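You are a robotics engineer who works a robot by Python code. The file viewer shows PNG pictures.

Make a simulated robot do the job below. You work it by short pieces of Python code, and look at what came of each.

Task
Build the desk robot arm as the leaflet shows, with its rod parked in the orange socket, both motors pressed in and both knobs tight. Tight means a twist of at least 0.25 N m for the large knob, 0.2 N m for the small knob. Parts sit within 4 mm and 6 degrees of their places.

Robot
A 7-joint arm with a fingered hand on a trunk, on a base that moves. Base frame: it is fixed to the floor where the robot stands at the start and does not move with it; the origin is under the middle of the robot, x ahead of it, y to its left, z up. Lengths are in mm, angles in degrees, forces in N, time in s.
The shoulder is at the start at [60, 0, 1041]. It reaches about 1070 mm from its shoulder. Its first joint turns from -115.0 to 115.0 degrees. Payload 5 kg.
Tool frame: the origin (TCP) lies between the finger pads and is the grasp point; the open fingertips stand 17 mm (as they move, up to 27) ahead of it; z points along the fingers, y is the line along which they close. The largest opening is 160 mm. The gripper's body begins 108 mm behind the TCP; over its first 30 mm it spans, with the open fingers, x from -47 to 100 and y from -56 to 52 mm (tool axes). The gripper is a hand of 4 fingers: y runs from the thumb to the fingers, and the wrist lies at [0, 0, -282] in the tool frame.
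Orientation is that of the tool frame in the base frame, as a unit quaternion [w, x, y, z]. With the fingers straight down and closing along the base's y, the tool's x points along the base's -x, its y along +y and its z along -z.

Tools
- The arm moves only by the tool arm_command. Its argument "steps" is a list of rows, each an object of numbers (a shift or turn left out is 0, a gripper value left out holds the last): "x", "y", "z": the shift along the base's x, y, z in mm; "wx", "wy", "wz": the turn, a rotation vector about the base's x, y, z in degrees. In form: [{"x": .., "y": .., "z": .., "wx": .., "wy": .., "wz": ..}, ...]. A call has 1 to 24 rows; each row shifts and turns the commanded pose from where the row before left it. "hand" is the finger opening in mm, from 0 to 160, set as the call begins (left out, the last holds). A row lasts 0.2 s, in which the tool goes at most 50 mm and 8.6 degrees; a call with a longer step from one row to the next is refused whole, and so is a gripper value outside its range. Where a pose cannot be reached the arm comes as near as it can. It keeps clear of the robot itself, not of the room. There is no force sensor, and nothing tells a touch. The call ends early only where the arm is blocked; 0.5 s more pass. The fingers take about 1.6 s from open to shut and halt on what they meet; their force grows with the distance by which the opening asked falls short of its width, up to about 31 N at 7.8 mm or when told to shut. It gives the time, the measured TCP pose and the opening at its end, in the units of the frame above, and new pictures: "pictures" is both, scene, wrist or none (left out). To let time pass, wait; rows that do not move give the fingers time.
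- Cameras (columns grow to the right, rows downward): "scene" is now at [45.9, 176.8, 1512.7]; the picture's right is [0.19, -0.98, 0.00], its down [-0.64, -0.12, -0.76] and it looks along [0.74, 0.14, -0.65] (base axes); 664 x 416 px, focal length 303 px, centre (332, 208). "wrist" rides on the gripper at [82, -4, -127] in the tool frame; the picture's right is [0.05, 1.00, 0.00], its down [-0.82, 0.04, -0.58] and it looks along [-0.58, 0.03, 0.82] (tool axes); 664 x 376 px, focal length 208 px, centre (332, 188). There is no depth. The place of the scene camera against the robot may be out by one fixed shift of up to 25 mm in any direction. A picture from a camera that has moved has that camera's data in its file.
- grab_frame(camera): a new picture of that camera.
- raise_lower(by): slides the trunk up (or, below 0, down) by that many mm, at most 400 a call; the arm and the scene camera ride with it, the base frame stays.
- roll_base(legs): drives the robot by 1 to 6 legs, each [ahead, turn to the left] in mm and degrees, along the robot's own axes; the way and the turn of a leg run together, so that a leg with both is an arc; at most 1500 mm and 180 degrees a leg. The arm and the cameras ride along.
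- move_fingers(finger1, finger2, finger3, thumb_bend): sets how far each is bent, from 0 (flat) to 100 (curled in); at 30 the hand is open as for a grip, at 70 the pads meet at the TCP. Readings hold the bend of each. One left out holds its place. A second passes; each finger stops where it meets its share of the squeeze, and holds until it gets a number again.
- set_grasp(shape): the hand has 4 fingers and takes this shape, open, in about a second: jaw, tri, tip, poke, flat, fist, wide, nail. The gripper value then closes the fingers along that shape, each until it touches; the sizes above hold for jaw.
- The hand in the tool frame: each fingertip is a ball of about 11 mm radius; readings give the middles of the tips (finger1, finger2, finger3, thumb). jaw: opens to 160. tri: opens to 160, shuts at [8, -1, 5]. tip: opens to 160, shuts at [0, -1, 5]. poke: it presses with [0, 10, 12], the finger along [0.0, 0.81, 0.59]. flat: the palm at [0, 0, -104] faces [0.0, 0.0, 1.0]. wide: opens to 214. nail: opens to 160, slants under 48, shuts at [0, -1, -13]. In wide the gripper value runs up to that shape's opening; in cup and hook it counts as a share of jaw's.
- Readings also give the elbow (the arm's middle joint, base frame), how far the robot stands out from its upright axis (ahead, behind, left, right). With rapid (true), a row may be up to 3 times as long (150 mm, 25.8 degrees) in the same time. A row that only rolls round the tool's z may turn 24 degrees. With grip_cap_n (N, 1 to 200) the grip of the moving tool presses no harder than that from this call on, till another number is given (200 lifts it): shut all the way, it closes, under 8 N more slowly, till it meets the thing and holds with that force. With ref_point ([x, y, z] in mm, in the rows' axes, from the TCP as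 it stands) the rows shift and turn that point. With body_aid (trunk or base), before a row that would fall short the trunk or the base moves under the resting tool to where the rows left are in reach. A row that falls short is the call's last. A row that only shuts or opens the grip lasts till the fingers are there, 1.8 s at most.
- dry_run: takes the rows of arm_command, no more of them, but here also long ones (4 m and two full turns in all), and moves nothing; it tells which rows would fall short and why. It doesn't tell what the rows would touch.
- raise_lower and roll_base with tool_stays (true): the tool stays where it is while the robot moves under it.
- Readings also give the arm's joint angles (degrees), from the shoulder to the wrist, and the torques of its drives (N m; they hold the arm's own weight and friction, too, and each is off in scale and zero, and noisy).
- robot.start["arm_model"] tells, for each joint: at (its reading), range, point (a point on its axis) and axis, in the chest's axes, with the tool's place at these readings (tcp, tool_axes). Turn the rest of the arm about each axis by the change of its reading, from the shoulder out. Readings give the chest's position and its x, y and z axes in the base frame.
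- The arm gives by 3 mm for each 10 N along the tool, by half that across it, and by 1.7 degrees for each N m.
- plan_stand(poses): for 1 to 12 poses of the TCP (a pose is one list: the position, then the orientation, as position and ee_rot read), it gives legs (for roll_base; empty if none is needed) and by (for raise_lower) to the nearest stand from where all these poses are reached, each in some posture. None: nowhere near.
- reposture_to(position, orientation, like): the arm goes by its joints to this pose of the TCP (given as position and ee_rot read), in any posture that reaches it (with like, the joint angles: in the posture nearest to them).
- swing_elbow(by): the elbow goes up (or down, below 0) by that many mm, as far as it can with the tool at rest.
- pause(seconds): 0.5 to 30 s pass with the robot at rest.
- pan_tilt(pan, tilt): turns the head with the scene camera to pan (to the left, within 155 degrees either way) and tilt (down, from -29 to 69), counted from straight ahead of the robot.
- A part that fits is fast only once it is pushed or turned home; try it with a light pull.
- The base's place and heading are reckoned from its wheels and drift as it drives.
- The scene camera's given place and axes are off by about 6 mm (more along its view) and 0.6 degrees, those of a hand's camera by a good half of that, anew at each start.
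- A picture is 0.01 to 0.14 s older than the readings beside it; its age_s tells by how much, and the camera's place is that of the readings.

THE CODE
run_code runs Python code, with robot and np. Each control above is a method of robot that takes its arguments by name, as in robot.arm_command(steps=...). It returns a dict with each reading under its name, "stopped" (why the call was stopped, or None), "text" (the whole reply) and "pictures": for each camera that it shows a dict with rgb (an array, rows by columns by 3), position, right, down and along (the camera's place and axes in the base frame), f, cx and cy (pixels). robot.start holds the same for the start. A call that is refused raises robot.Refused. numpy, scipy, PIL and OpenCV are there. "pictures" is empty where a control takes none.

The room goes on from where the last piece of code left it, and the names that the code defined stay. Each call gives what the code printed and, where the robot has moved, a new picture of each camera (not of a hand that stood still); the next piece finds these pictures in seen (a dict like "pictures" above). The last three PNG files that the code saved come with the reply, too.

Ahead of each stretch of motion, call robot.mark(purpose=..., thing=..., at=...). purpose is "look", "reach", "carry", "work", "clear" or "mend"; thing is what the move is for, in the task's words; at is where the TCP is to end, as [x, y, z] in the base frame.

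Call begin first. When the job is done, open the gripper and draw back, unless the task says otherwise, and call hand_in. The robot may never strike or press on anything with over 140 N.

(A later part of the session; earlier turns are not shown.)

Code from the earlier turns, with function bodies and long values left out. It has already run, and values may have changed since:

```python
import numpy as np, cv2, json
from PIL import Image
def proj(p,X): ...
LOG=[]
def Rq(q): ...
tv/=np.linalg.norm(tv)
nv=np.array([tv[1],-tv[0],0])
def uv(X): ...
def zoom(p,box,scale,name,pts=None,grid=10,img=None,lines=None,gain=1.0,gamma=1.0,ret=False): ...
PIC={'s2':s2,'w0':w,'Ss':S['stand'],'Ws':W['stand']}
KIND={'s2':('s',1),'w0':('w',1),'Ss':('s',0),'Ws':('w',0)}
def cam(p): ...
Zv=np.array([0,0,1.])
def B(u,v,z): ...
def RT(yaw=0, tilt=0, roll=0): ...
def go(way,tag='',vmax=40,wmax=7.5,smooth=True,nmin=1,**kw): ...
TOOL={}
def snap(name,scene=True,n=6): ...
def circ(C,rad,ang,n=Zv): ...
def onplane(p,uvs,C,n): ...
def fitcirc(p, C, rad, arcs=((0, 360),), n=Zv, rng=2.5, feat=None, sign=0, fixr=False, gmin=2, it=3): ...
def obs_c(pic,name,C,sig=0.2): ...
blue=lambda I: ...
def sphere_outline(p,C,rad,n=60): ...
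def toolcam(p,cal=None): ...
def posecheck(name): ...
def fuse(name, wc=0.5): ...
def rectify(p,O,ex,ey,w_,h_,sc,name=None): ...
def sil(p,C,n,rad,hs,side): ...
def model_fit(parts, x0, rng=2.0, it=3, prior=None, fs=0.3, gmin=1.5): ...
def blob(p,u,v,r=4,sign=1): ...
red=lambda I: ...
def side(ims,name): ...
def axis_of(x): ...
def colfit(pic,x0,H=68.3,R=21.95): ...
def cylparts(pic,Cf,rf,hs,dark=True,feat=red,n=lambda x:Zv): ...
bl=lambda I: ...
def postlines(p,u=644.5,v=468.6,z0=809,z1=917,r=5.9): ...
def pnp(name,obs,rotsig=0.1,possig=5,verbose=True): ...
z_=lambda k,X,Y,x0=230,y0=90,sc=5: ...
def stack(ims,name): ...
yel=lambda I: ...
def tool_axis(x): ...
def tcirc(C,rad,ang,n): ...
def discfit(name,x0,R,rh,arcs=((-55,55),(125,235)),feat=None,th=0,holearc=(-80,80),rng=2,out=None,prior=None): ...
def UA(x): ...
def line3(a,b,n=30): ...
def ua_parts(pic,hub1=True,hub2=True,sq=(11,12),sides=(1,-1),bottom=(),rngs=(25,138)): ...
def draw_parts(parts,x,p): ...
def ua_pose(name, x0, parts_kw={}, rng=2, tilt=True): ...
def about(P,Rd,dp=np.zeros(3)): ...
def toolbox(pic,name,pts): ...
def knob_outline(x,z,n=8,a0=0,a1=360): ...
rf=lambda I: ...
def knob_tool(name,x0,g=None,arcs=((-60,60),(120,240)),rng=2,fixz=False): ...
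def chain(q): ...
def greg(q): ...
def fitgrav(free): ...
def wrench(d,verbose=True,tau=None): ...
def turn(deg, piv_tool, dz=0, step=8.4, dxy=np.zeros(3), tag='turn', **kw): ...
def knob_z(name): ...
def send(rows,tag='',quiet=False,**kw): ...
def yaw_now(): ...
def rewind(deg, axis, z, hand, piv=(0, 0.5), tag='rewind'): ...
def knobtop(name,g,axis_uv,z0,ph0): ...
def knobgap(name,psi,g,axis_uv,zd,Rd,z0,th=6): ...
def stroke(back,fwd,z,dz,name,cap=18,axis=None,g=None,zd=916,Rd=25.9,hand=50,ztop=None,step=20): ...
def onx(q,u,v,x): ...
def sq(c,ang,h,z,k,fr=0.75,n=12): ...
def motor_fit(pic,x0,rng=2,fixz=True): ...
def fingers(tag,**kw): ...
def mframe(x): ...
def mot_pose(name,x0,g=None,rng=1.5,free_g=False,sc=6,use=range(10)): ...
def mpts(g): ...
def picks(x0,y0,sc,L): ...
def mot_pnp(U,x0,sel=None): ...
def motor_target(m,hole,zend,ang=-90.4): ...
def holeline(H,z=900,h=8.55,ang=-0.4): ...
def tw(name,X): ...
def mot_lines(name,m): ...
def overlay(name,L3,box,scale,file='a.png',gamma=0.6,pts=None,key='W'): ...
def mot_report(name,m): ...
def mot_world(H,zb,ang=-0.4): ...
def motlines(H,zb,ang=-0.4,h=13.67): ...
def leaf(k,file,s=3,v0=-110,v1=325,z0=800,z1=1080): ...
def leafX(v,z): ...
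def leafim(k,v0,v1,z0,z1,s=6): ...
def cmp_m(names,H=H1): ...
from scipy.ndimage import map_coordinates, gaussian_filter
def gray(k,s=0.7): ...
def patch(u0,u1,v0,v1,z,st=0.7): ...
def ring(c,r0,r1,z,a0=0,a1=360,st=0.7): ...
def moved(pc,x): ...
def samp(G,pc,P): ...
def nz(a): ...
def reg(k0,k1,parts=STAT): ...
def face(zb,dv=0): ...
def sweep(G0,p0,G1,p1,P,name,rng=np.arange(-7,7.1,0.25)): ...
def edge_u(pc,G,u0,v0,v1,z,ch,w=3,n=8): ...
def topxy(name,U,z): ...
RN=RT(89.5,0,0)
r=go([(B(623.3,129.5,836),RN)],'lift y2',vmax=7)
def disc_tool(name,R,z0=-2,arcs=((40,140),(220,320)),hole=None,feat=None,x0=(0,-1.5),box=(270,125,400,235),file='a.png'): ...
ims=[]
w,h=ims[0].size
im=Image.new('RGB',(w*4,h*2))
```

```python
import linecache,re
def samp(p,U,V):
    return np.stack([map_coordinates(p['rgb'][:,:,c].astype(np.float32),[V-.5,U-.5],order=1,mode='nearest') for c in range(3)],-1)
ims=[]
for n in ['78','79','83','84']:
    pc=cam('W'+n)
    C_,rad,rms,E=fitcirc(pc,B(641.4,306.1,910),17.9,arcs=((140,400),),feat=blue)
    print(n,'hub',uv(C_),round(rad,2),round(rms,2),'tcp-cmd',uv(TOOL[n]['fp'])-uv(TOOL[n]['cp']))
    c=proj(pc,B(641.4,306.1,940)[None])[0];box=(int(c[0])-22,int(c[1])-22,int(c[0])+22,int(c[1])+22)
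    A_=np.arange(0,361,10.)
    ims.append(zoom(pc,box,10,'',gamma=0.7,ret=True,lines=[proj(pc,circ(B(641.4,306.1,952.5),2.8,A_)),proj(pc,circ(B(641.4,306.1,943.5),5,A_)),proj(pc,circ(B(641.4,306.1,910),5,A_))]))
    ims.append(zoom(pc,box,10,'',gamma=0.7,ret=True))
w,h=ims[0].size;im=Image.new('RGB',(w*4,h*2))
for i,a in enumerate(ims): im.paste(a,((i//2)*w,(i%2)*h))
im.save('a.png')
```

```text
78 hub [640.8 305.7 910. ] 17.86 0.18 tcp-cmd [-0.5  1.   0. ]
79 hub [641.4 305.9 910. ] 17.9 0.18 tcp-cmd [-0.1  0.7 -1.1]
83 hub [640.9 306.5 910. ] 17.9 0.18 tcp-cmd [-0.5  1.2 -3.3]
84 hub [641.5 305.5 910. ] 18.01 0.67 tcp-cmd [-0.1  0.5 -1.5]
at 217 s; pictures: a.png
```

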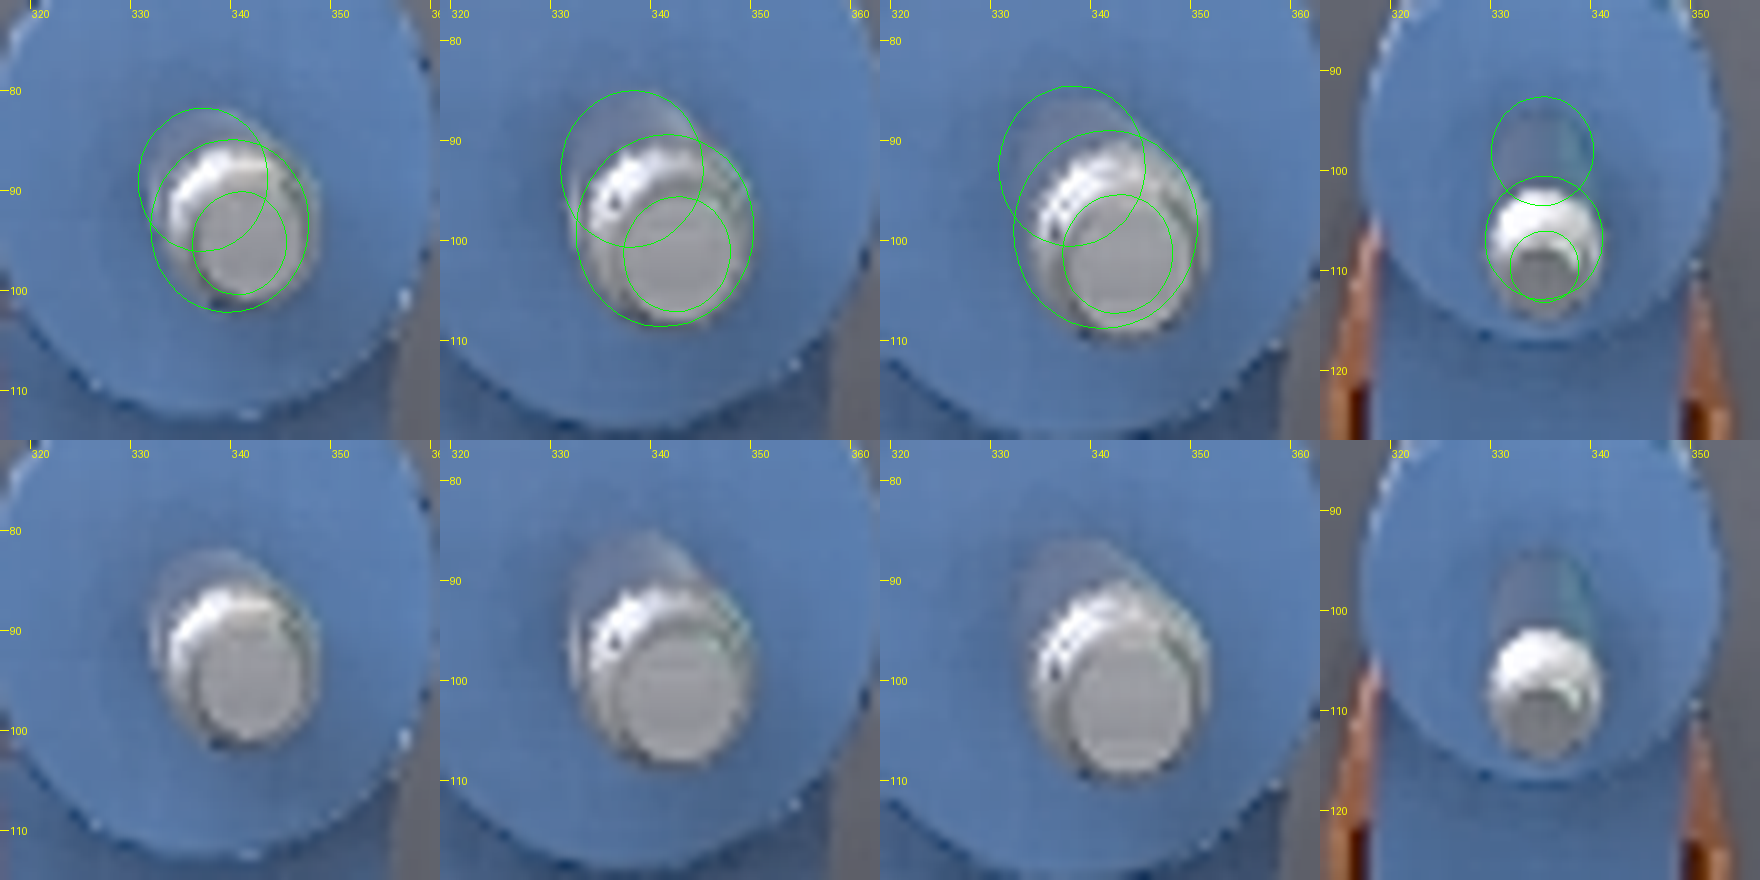

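```python
PIN=np.array([641.2,306.2])
r=go([(B(624,140,890),RN),(B(633,225,975),RN),(B(640.3,298,982),RN),(B(640.5,305.6,965),RN)],'y2 over pin',vmax=28)
wrench(r);snap('88');fuse('88',0.3)
def pinlines(z=953.5,c=None):
    c=PIN if c is None else c;A_=np.arange(0,361,10.)
    return [circ(B(c[0],c[1],z),3.1,A_),circ(B(c[0],c[1],910),5,A_),circ(B(c[0],c[1],910),17.9,A_)]
def disc_lines(name,R,hole,t):
    a=np.radians(np.arange(0,361,5));return [tw(name,np.c_[t[0]+rr*np.cos(a),t[1]+rr*np.sin(a),np.full(len(a),t[2])]) for rr in (R,hole)]
tY=[0.3,-1,-2.2]
print(uv(tw('88',tY)))
overlay('88',pinlines()+disc_lines('88',17.7,5.6,tY),(295,115,375,215),10)
```

```text
t 219.8 uvz [638.1 305.5 960.9] err [-2.4 -0.1 -4.1] rot err [-0.03  0.16  0.04] open 25.6 stopped None
  q [6.6, 48.7, 74.9, 88.8, -76.1, 95.3, -136.2] tau [0.12, -22.56, 10.23, -6.96, 0.17, -0.06, 0.11] chest z 1041.8
  tips [[30.0, 97.6, 2.8], [0.8, 23.9, -11.4], [-30.1, 96.8, 4.2], [-0.5, -26.9, -14.1]] [24.0, 70.0, 25.0, 53.0]
y2 over pin F(u,v,z) [0.7 0.1 0. ] M [-0.1   0.19  0.02] dtau [ 0.17 -0.34  0.29  0.48  0.04 -0.07  0.03]
[640.2 305.8 964.9]
at 220 s; pictures: scene, wrist, a.png
```

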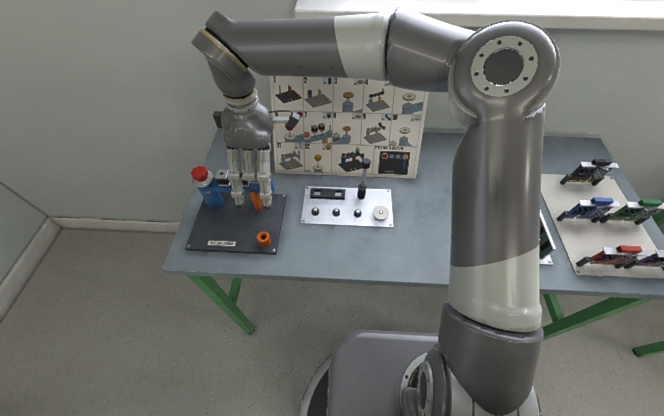

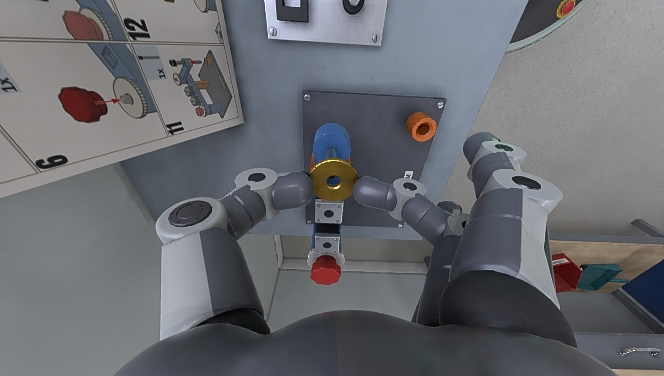

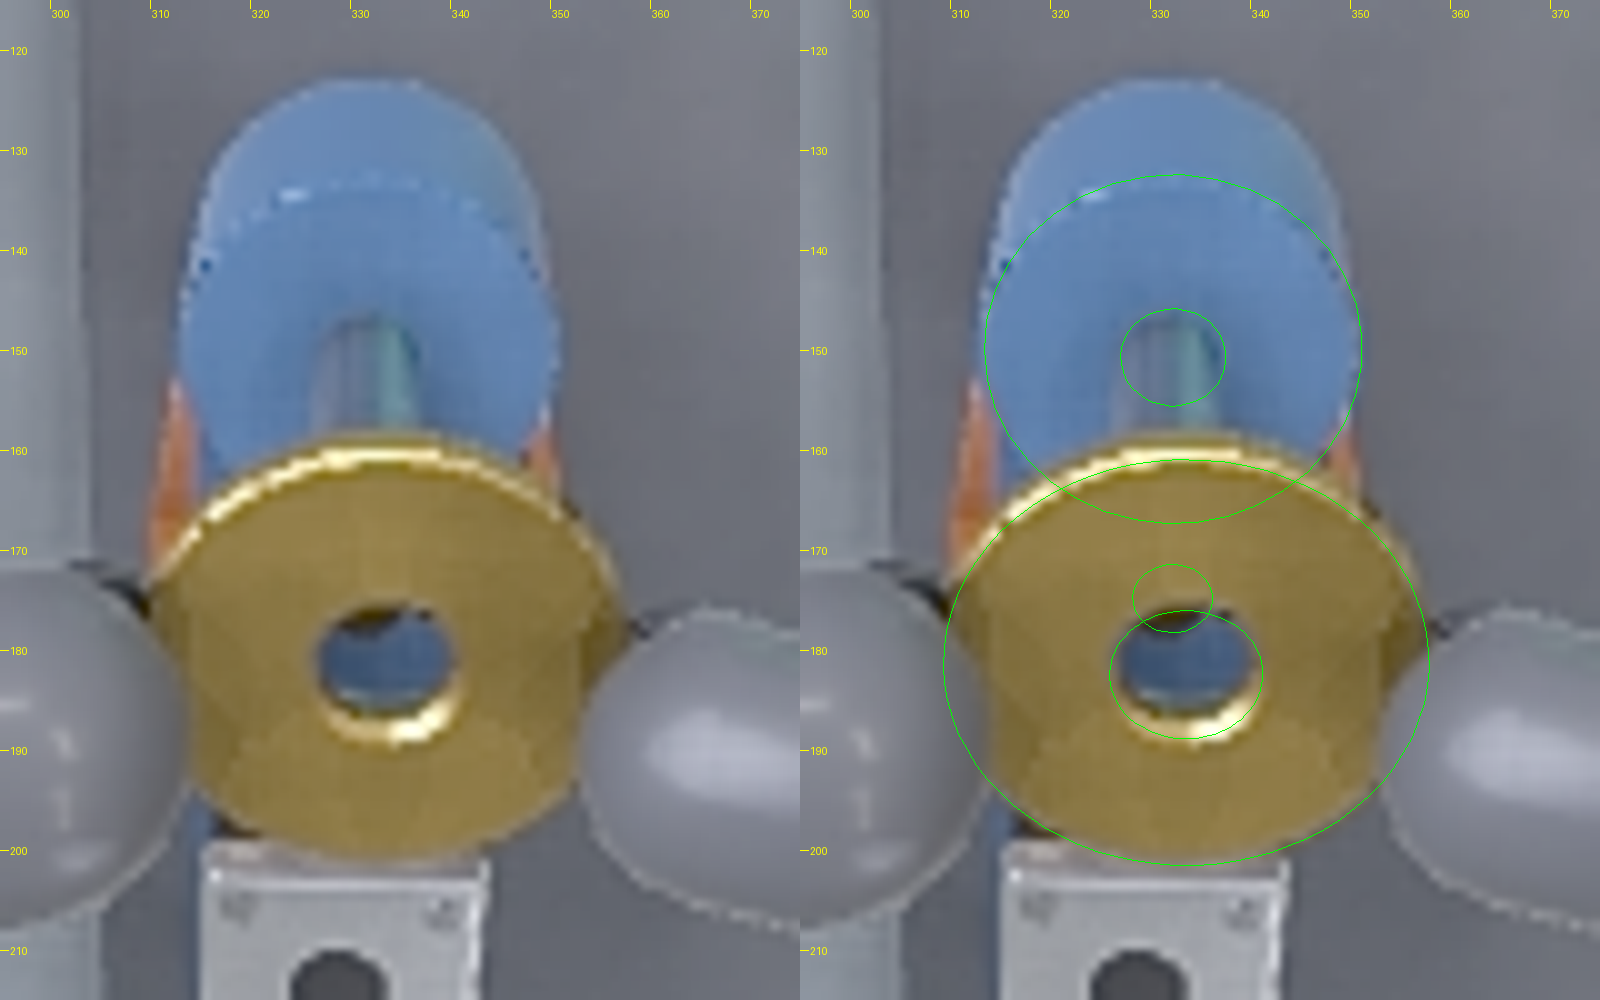

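```python
r=go([(B(641.7,306.2,959),RN),(B(641.7,306.2,938),RN)],'y2 on pin',vmax=6)
wrench(r);snap('89',scene=False);fuse('89',0.3)
print(uv(tw('89',tY)))
overlay('89',pinlines()+disc_lines('89',17.7,5.6,tY),(295,125,375,225),10)
```

```text
t 221.4 uvz [640.4 307.3 934.9] err [-1.3  1.1 -3.1] rot err [0.12 0.19 0.04] open 25.2 stopped None
  q [6.5, 51.0, 74.4, 90.3, -77.6, 92.8, -133.9] tau [0.25, -22.81, 10.08, -7.11, -0.26, -0.34, 0.12] chest z 1041.8
  tips [[29.8, 96.6, 4.5], [-0.2, 23.4, -11.1], [-30.1, 96.8, 4.2], [-0.5, -26.9, -14.1]] [25.0, 69.0, 25.0, 53.0]
y2 on pin F(u,v,z) [-0.9 -0.4  0.7] M [-0.    0.19  0.04] dtau [ 0.3  -0.16 -0.23 -0.05 -0.38 -0.34  0.04]
[642.1 306.4 938.5]
at 221 s; pictures: scene, wrist, a.png
```

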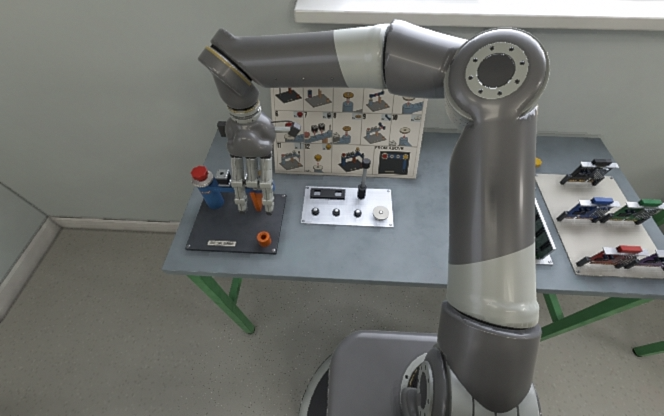

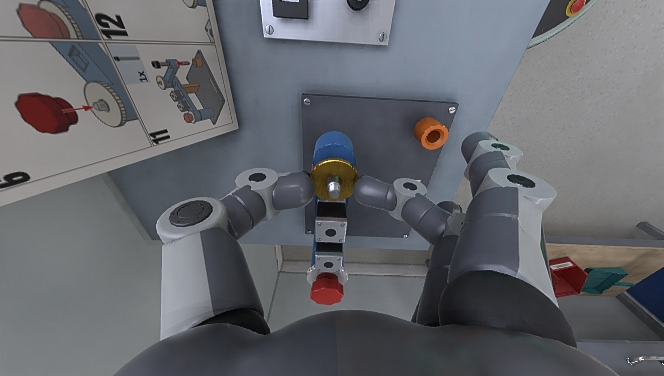

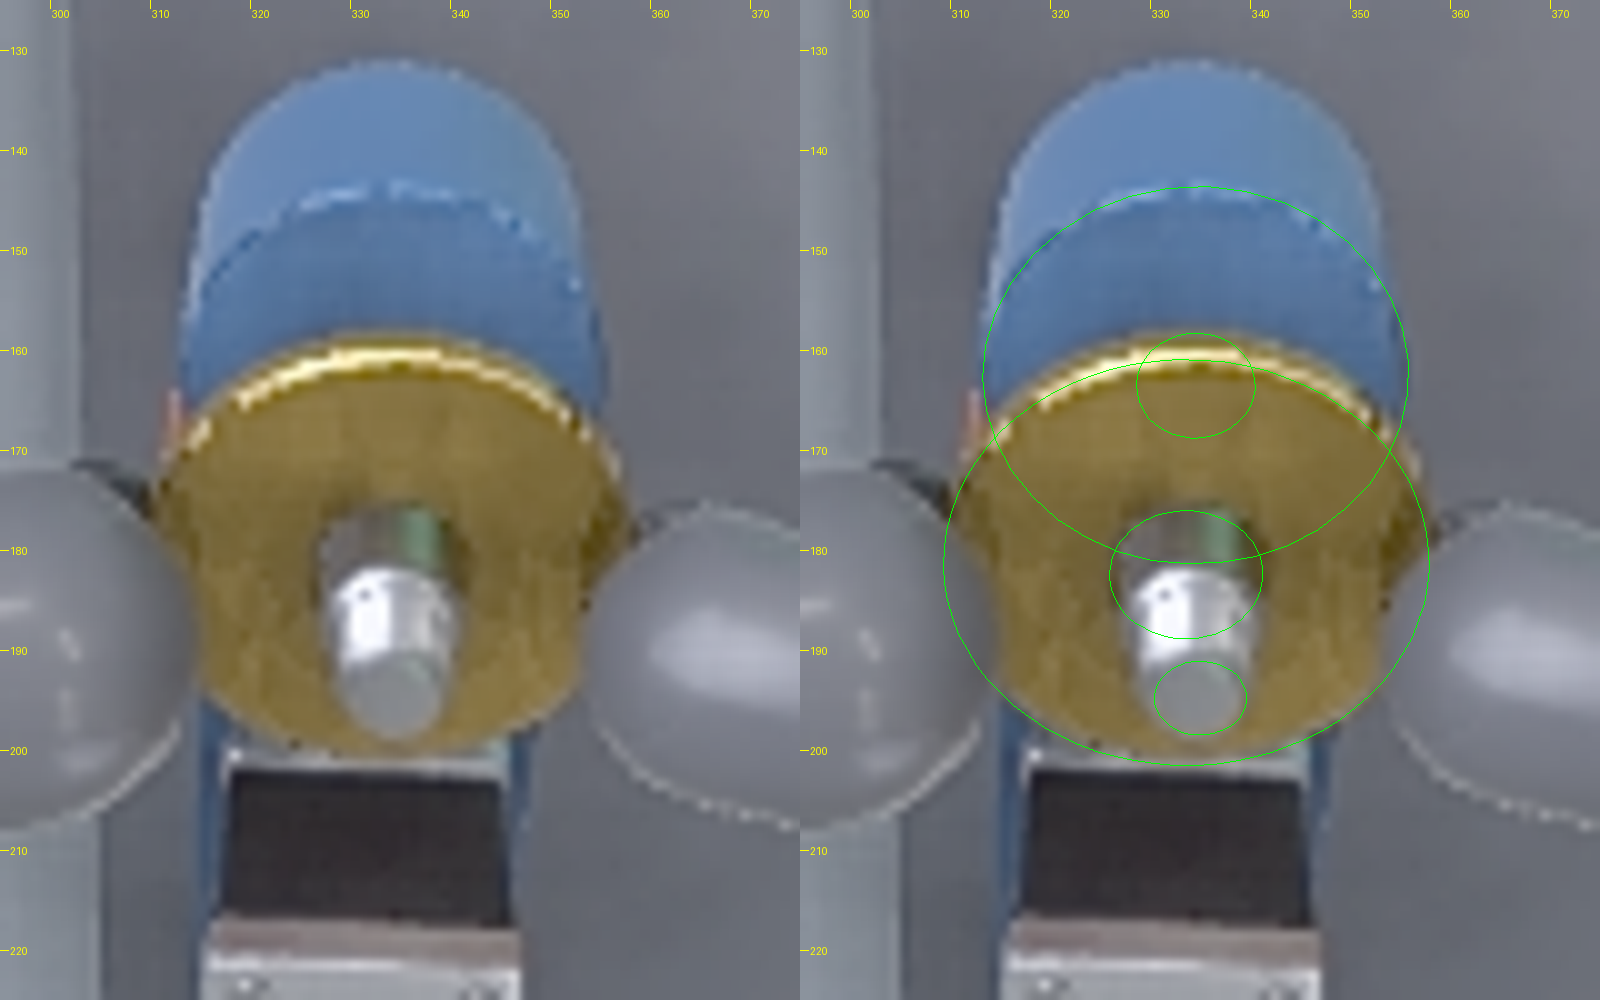

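```python
r=go([(B(641.4,306.2,914.2),RN)],'y2 down',vmax=8);wrench(r)
robot.mark(purpose='clear',thing='small brass washer',at=list(B(641,300,985)))
r=send([dict(x=0)]*3,'release y2',hand=46,grip_cap_n=200);wrench(r)
snap('90');fuse('90',0.3)
print(uv(tw('90',tY)))
A_=np.arange(0,361,5.)
overlay('90',pinlines()+[circ(B(*PIN,914),17.7,A_)],(295,135,375,235),10)
```

```text
t 222.4 uvz [639.8 306.4 912. ] err [-1.6  0.2 -2.2] rot err [0.12 0.19 0.13] open 25.2 stopped None
  q [6.3, 52.4, 73.2, 91.8, -78.0, 90.1, -131.9] tau [1.39, -22.99, 9.55, -6.96, -0.61, -0.42, 0.1] chest z 1041.8
  tips [[29.8, 96.6, 4.5], [-0.2, 23.4, -11.1], [-30.1, 96.8, 4.2], [-0.5, -26.9, -14.1]] [25.0, 69.0, 25.0, 53.0]
y2 down F(u,v,z) [-1.9  0.8  1.4] M [-0.12  0.2   0.01] dtau [ 1.44 -0.07 -0.94 -0.16 -0.73 -0.42  0.02]
t 223.9 uvz [640.9 306.  911.3] err [-0.5 -0.2 -2.9] rot err [0.12 0.19 0.04] open 47.6 stopped None
  q [6.2, 52.5, 73.1, 91.7, -78.1, 90.0, -131.9] tau [0.16, -23.04, 10.69, -6.56, 0.07, 0.0, 0.09] chest z 1041.8
  tips [[29.7, 123.7, -14.4], [-0.4, 33.3, -11.2], [-29.9, 124.6, -14.7], [0.0, -35.6, -14.1]] [2.0, 62.0, 1.0, 46.0]
release y2 F(u,v,z) [ 0.3  0.3 -0.2] M [-0.04  0.12  0.01] dtau [ 0.21 -0.06  0.19  0.23 -0.04  0.    0.01]
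[642.7 306.2 914.3]
at 224 s; pictures: scene, wrist, a.png
```

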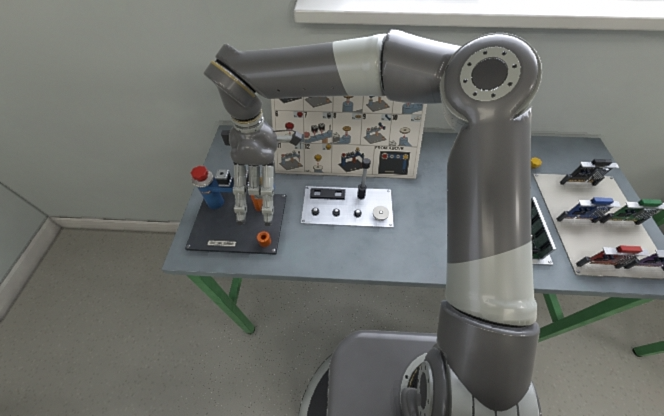

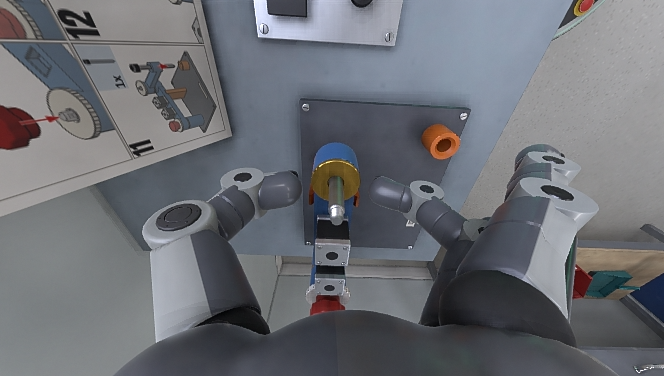

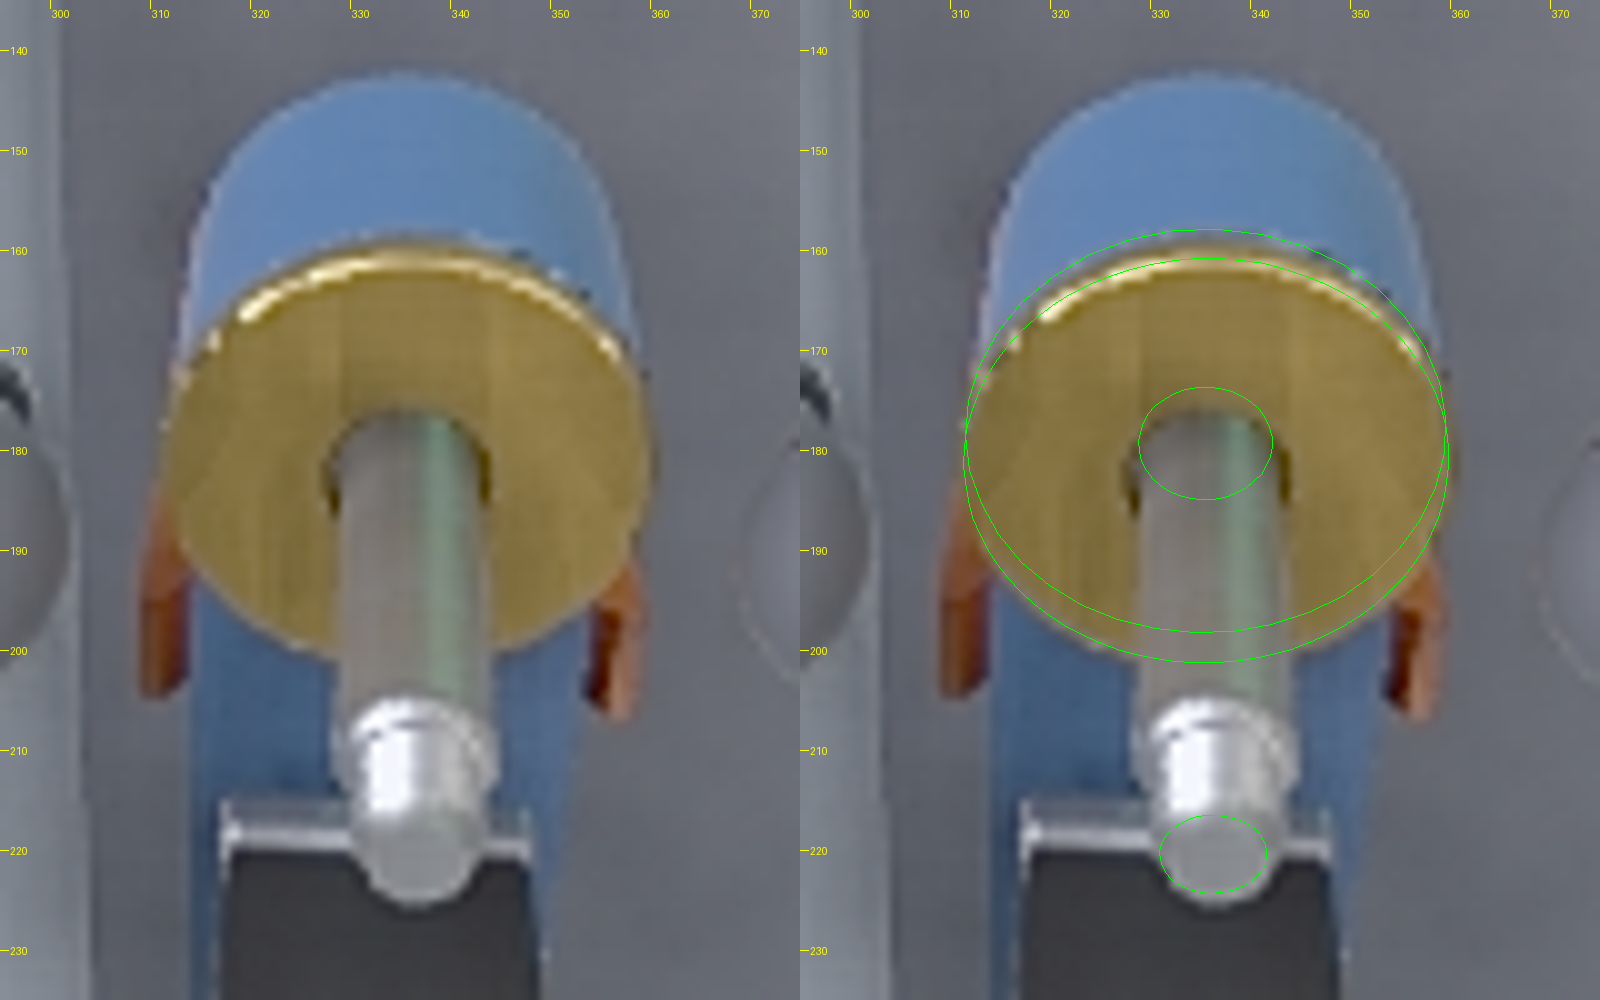

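```python
Xf=B(872,-303,815);res=[]
for k in PIC:
    if k not in KIND: continue
    try: pc=cam(k)
    except Exception: continue
    dep=(Xf-np.array(pc['position']))@np.array(pc['along'])
    if dep<=0: continue
    x=proj(pc,Xf[None])[0]
    if 0<x[0]<664 and 0<x[1]<pc['rgb'].shape[0]: res.append((round(pc['f']/dep,2),k,np.round(x),np.round(uv(np.array(pc['position'])))))
res.sort(key=lambda t:-t[0])
for x in res[:14]: print(x)
ims=[]
for k in ['W26','W27','W30','S85']:
    pc=cam(k);c=proj(pc,Xf[None])[0];s=60 if k[0]=='W' else 30
    ims.append(zoom(pc,(int(c[0])-s,int(c[1])-s,int(c[0])+s,int(c[1])+s),600/(2*s),'',gamma=0.7,ret=True))
im=Image.new('RGB',(1200,1200))
for i,a in enumerate(ims): im.paste(a,((i%2)*600,(i//2)*600))
im.save('a.png')
X_=leafX(20,915);res=[]
for k in PIC:
    if k not in KIND: continue
    try: pc=cam(k)
    except Exception: continue
    if (X_-np.array(pc['position']))@np.array(pc['along'])<=0: continue
    x=proj(pc,np.array([X_,leafX(19,915),leafX(20,915.86)]))
    if 0<x[0,0]<664 and 0<x[0,1]<376:
        res.append((round(float(np.sqrt(abs(np.cross(x[1]-x[0],x[2]-x[0])))),2),k,np.round(x[0])))
res.sort(key=lambda t:-t[0]);print(res[:12])
ims=[leafim(k,-100,80,875,965,s=4.4) for _,k,_ in res[:6]]
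w,h=ims[0].size
im=Image.new('RGB',(w*2,h*3))
for i,a in enumerate(ims): im.paste(a,((i%2)*w,(i//2)*h))
im.save('b.png')
```

```text
(np.float64(1.09), 'W2', array([433., 159.]), array([ 760., -399.,  971.]))
(np.float64(1.09), 'W3', array([434., 159.]), array([ 760., -400.,  970.]))
(np.float64(0.82), 'W27', array([114., 292.]), array([ 541., -146.,  949.]))
(np.float64(0.82), 'W28', array([113., 293.]), array([ 542., -146.,  947.]))
(np.float64(0.82), 'W29', array([113., 294.]), array([ 542., -146.,  947.]))
(np.float64(0.77), 'W1', array([400., 140.]), array([ 729., -395., 1052.]))
(np.float64(0.75), 'W30', array([134., 270.]), array([ 541., -146.,  979.]))
(np.float64(0.66), 'W26', array([152., 247.]), array([ 537., -143., 1020.]))
(np.float64(0.55), 'W4', array([346., 164.]), array([ 635., -335., 1113.]))
(np.float64(0.48), 'Ws', array([291., 228.]), array([ 550., -231., 1123.]))
(np.float64(0.45), 'W11', array([256., 375.]), array([566., 245., 952.]))
(np.float64(0.45), 'W60', array([406., 358.]), array([676., 270., 970.]))
(np.float64(0.45), 'W61', array([405., 357.]), array([678., 270., 970.]))
(np.float64(0.44), 'W59', array([405., 357.]), array([678., 270., 970.]))
[(1.33, 'W39', array([162., 360.])), (1.15, 'W36', array([180., 331.])), (0.94, 'W60', array([476., 372.])), (0.93, 'W59', array([474., 371.])), (0.93, 'W61', array([473., 371.])), (0.93, 'W62', array([474., 370.])), (0.93, 'W63', array([474., 370.])), (0.8, 'W26', array([368., 346.])), (0.78, 'W58', array([452., 321.])), (0.77, 'W10', array([352., 369.])), (0.77, 'W64', array([450., 319.])), (0.76, 'W25', array([ 19., 250.]))]
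at 224 s; pictures: a.png, b.png
```

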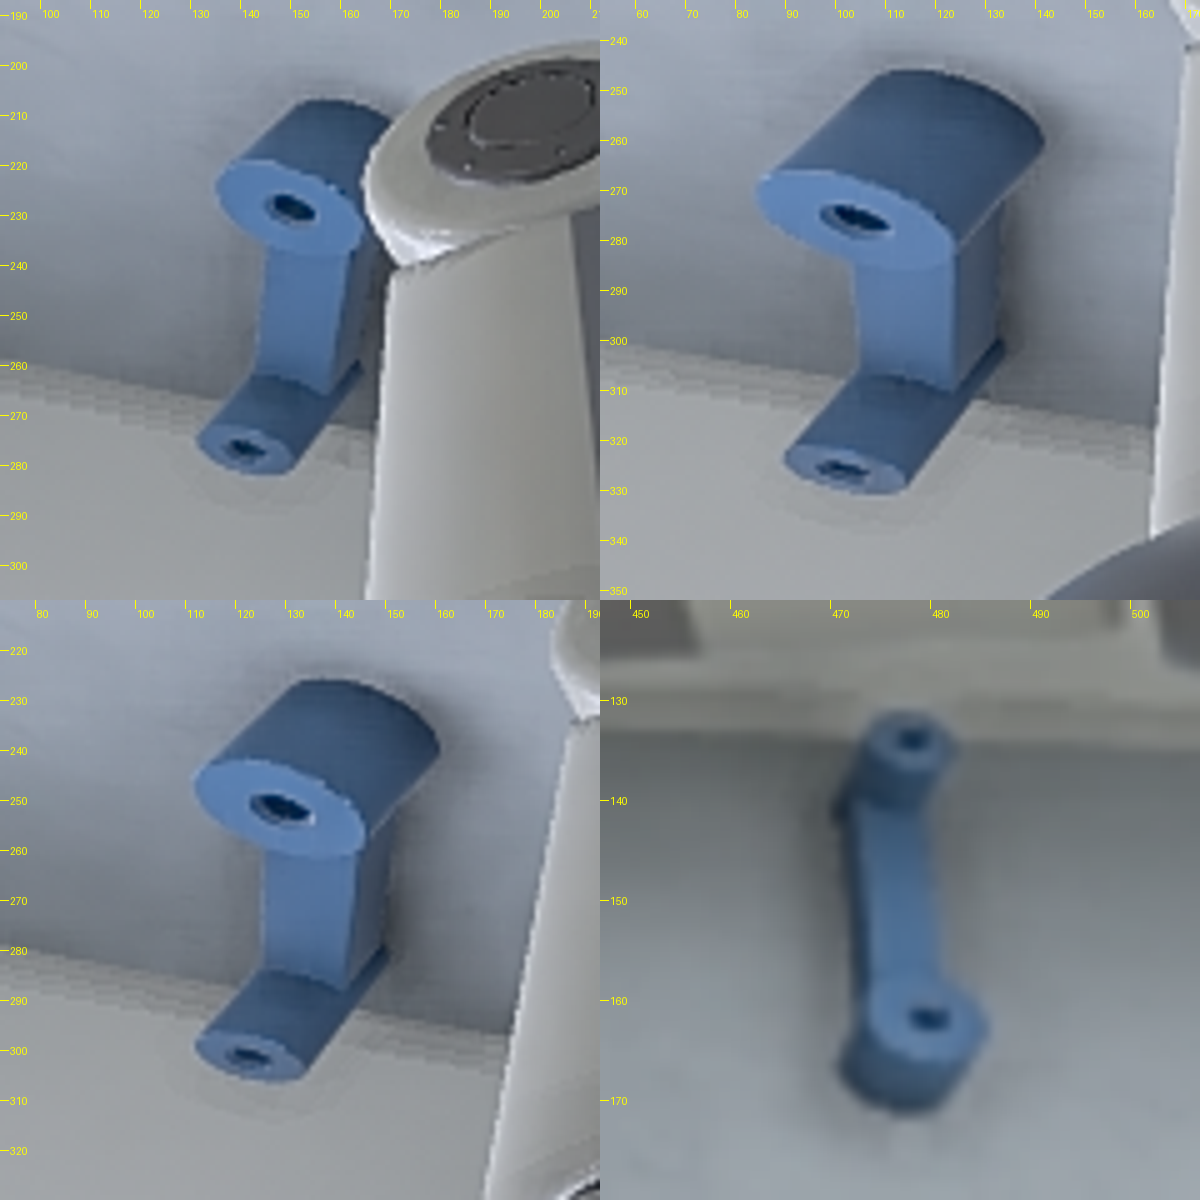

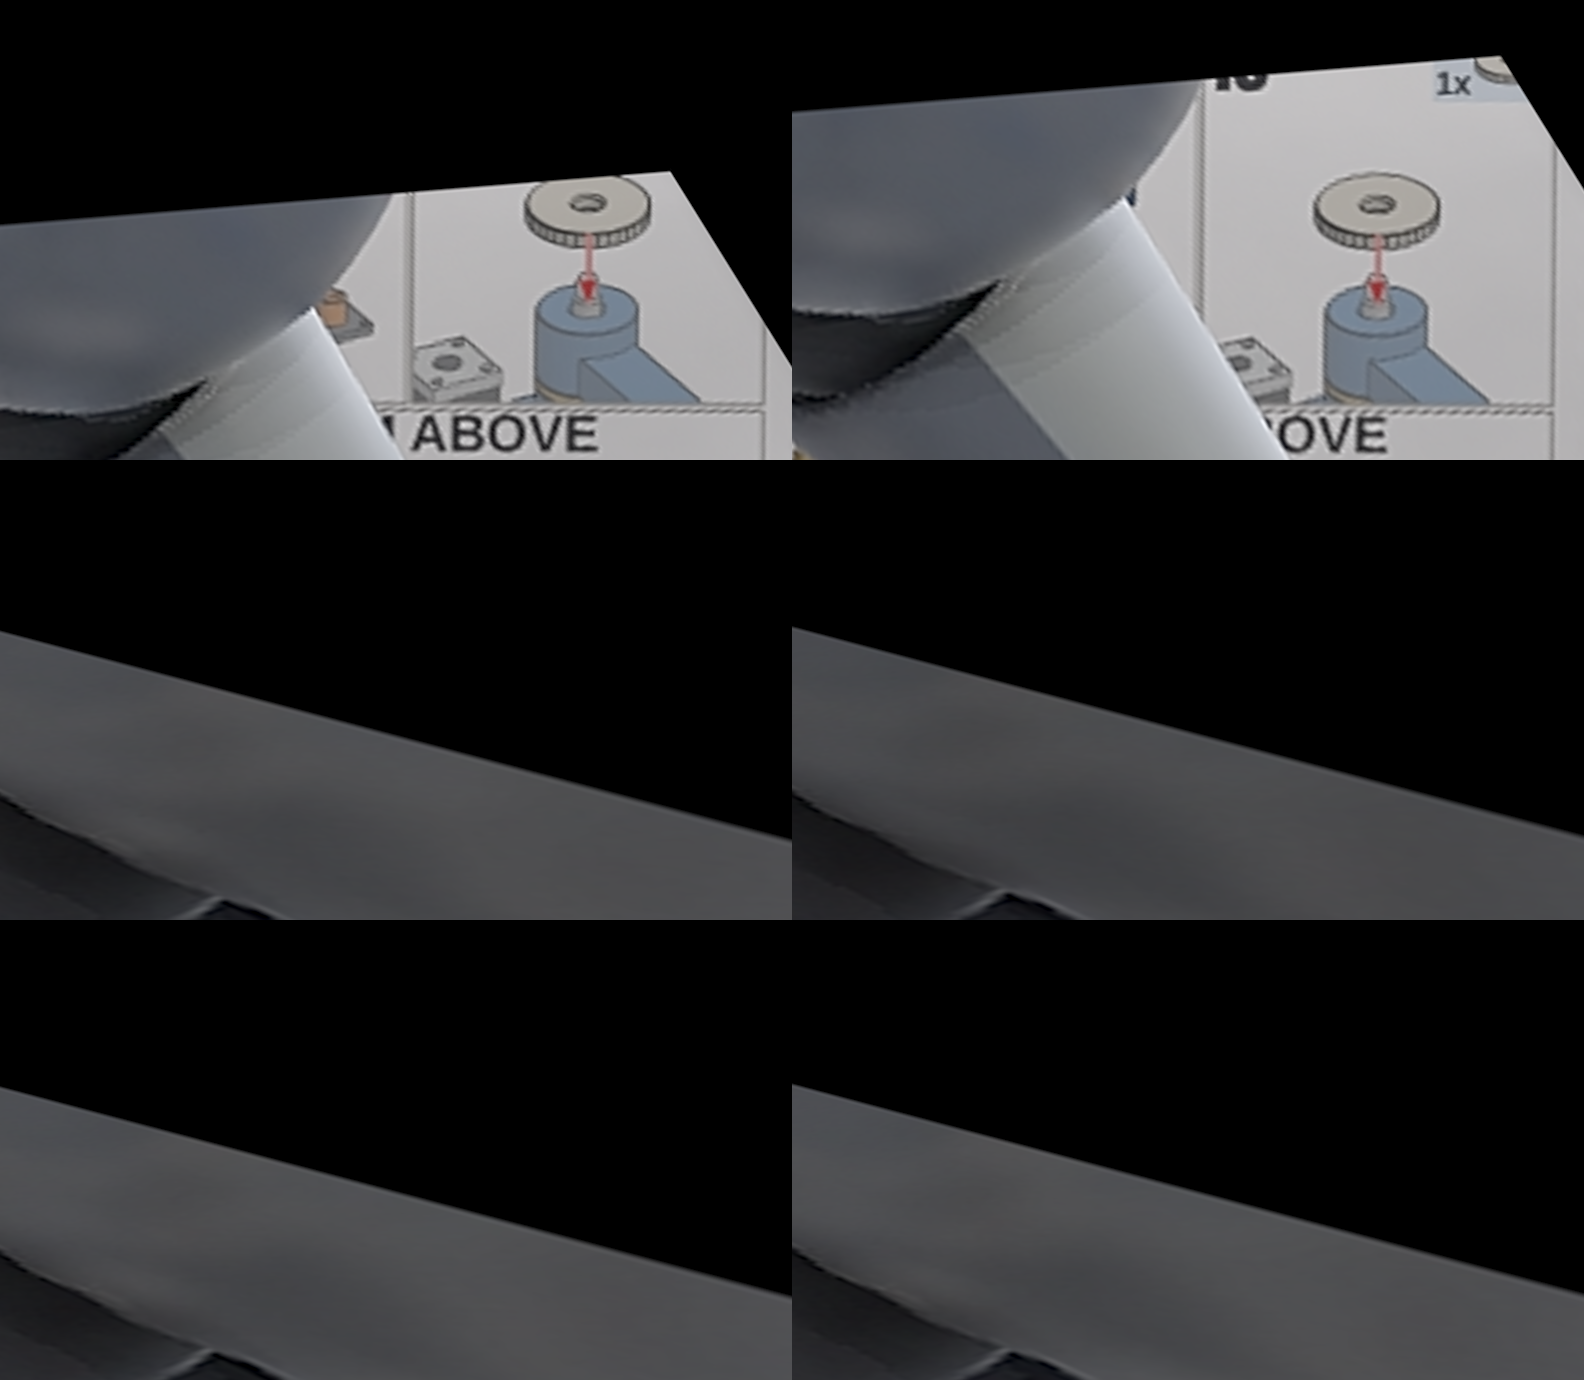

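```python
def fa_lines(x):
    # big hub u,v,ztop ; angle ; length ; small ztop ; Rb, Rs ; beam half width, beam top, bottom
    u,v,zb,a,Ln,zs,Rb,Rs,hw,zt,z0=x;e=nv*np.cos(np.radians(a))+tv*np.sin(np.radians(a));f=np.cross(Zv,e);O=B(u,v,0);A_=np.arange(0,361,6.)
    L=[circ(O+Zv*zb,Rb,A_),circ(O+e*Ln+Zv*zs,Rs,A_),circ(O+Zv*zb,5.5,A_),circ(O+e*Ln+Zv*zs,5.0,A_),circ(O+Zv*z0,Rb,A_),circ(O+e*Ln+Zv*z0,Rs,A_)]
    for s_ in (1,-1):
        for z in (zt,z0): L.append(np.array([O+e*t+f*s_*hw+Zv*z for t in np.linspace(18,Ln-12,12)]))
    return L
FA=np.array([815.5,-294.5,825,-8.7,115,832,17.7,12,10,815,800.5])
def fa_show(keys,x,file='a.png',half=95,n=2):
    ims=[]
    for k in keys:
        pc=cam(k);L=[proj(pc,l) for l in fa_lines(x)];a=np.concatenate(L);c=(a.min(0)+a.max(0))/2;s=int((a.max(0)-a.min(0)).max()/2+8)
        ims.append(zoom(pc,(int(c[0])-s,int(c[1])-s,int(c[0])+s,int(c[1])+s),700/(2*s),'',gamma=0.7,ret=True,lines=L))
    im=Image.new('RGB',(700*n,700*((len(ims)+n-1)//n)))
    for i,a in enumerate(ims): im.paste(a,((i%n)*700,(i//n)*700))
    im.save(file)
fa_show(['W2','W1','W27','W4'],FA)
```

```text
at 224 s; pictures: a.png
```

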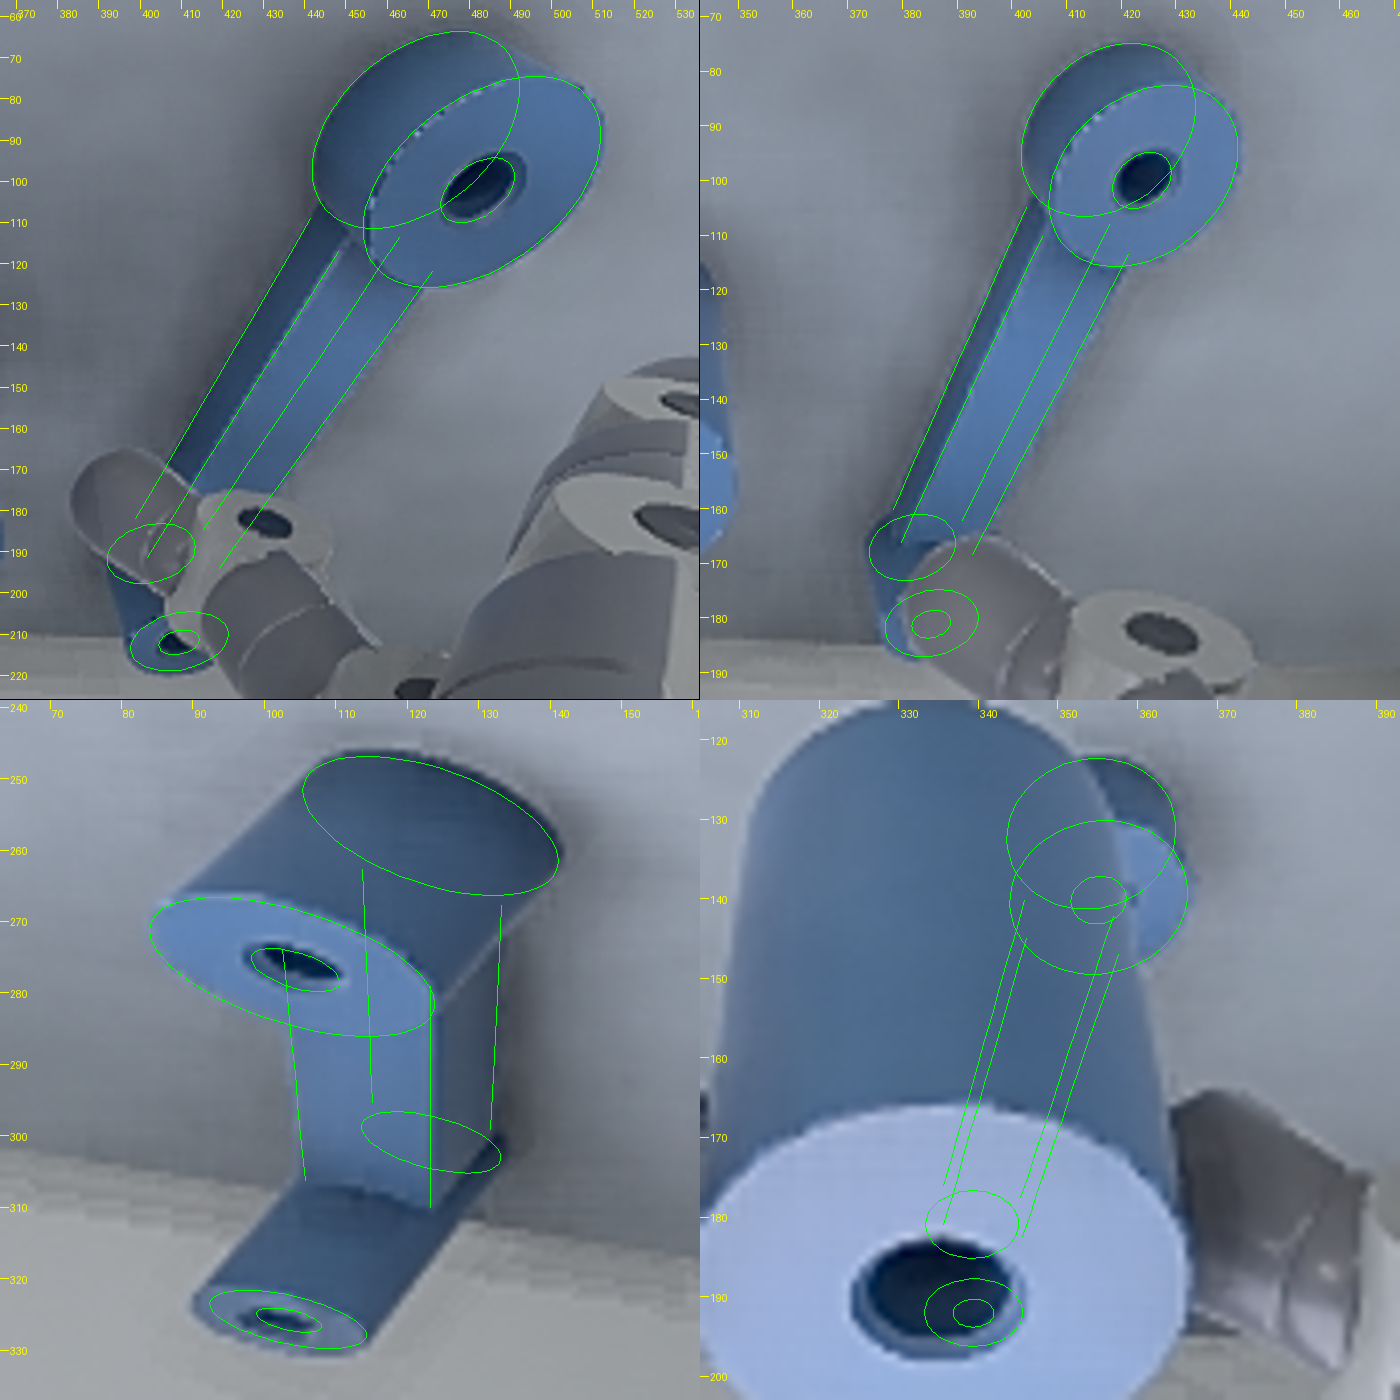

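```python
Xs=B(920,170,1160);res=[]
for k in PIC:
    try: pc=cam(k) if k in KIND else PIC[k]
    except Exception: pc=PIC[k]
    dep=(Xs-np.array(pc['position']))@np.array(pc['along'])
    if dep<=0: continue
    x=proj(pc,Xs[None])[0]
    if -50<x[0]<714 and -50<x[1]<pc['rgb'].shape[0]+50: res.append((k,np.round(x),np.round(uv(np.array(pc['position'])))))
seenp=set()
for x in res:
    key=tuple(np.round(x[2]/8))
    if key not in seenp: seenp.add(key);print(x)
print(robot.start['pictures'].keys(), uv(np.array(robot.start['pictures']['scene']['position'])))
Image.fromarray(np.asarray(robot.start['pictures']['scene']['rgb']).astype(np.uint8)).resize((1328,832)).save('a.png')
Image.fromarray(np.asarray(PIC['S2']['rgb']).astype(np.uint8)).resize((1328,832)).save('b.png')
Image.fromarray(np.asarray(PIC['Ss']['rgb']).astype(np.uint8)).resize((1328,832)).save('c.png')
for d in LOG[:8]: print(d['tag'],np.round(uv(np.array(d['position']))),np.round(np.degrees((Rq(d['ee_rot'])*RT(0,0,0).inv()).as_rotvec()),1),d['joint angles'],np.round(uv(np.array(d['elbow']))))
```

```text
('Ss', array([325.,  23.]), array([ 162.,  116., 1494.]))
('S8', array([325.,  23.]), array([ 162.,  117., 1494.]))
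dict_keys(['scene', 'wrist']) [ 115.   141.9 1512.7]
start [ 391. -357.  994.] [ -0.    0.1 -24.3] [24.2, 9.6, 4.3, 107.0, -21.7, 74.9, -130.6] [ 126. -100. 1415.]
headdown [ 391. -357.  994.] [ -0.    0.1 -24.3] [24.2, 9.6, 4.3, 107.0, -21.7, 74.9, -130.6] [ 126. -100. 1415.]
head55 [ 391. -357.  994.] [ -0.    0.1 -24.3] [24.2, 9.6, 4.3, 107.0, -21.7, 74.9, -130.6] [ 126. -100. 1415.]
stand [ 634. -226.  994.] [ 0.   0.  -0.3] [24.2, 9.5, 4.3, 107.0, -21.7, 74.9, -130.6] [ 288. -102. 1414.]
tip [ 634. -226.  994.] [ 0.   0.  -0.3] [24.2, 9.5, 4.3, 107.0, -21.7, 74.9, -130.6] [ 288. -102. 1414.]
pre col [ 834. -390.  938.] [ 4.1 -8.8 -0.2] [30.7, 43.3, 3.7, 64.1, -18.9, 75.7, -140.4] [ 443. -210. 1296.]
at col [ 865. -394.  858.] [ 4.  -8.9 -0.2] [29.8, 52.5, 4.1, 59.6, -17.8, 69.9, -137.6] [ 479. -222. 1244.]
grip col [ 865. -394.  856.] [ 4.1 -8.8 -0.2] [29.9, 52.5, 4.1, 59.5, -17.8, 69.8, -137.6] [ 476. -224. 1247.]
at 224 s; pictures: a.png, b.png, c.png
```

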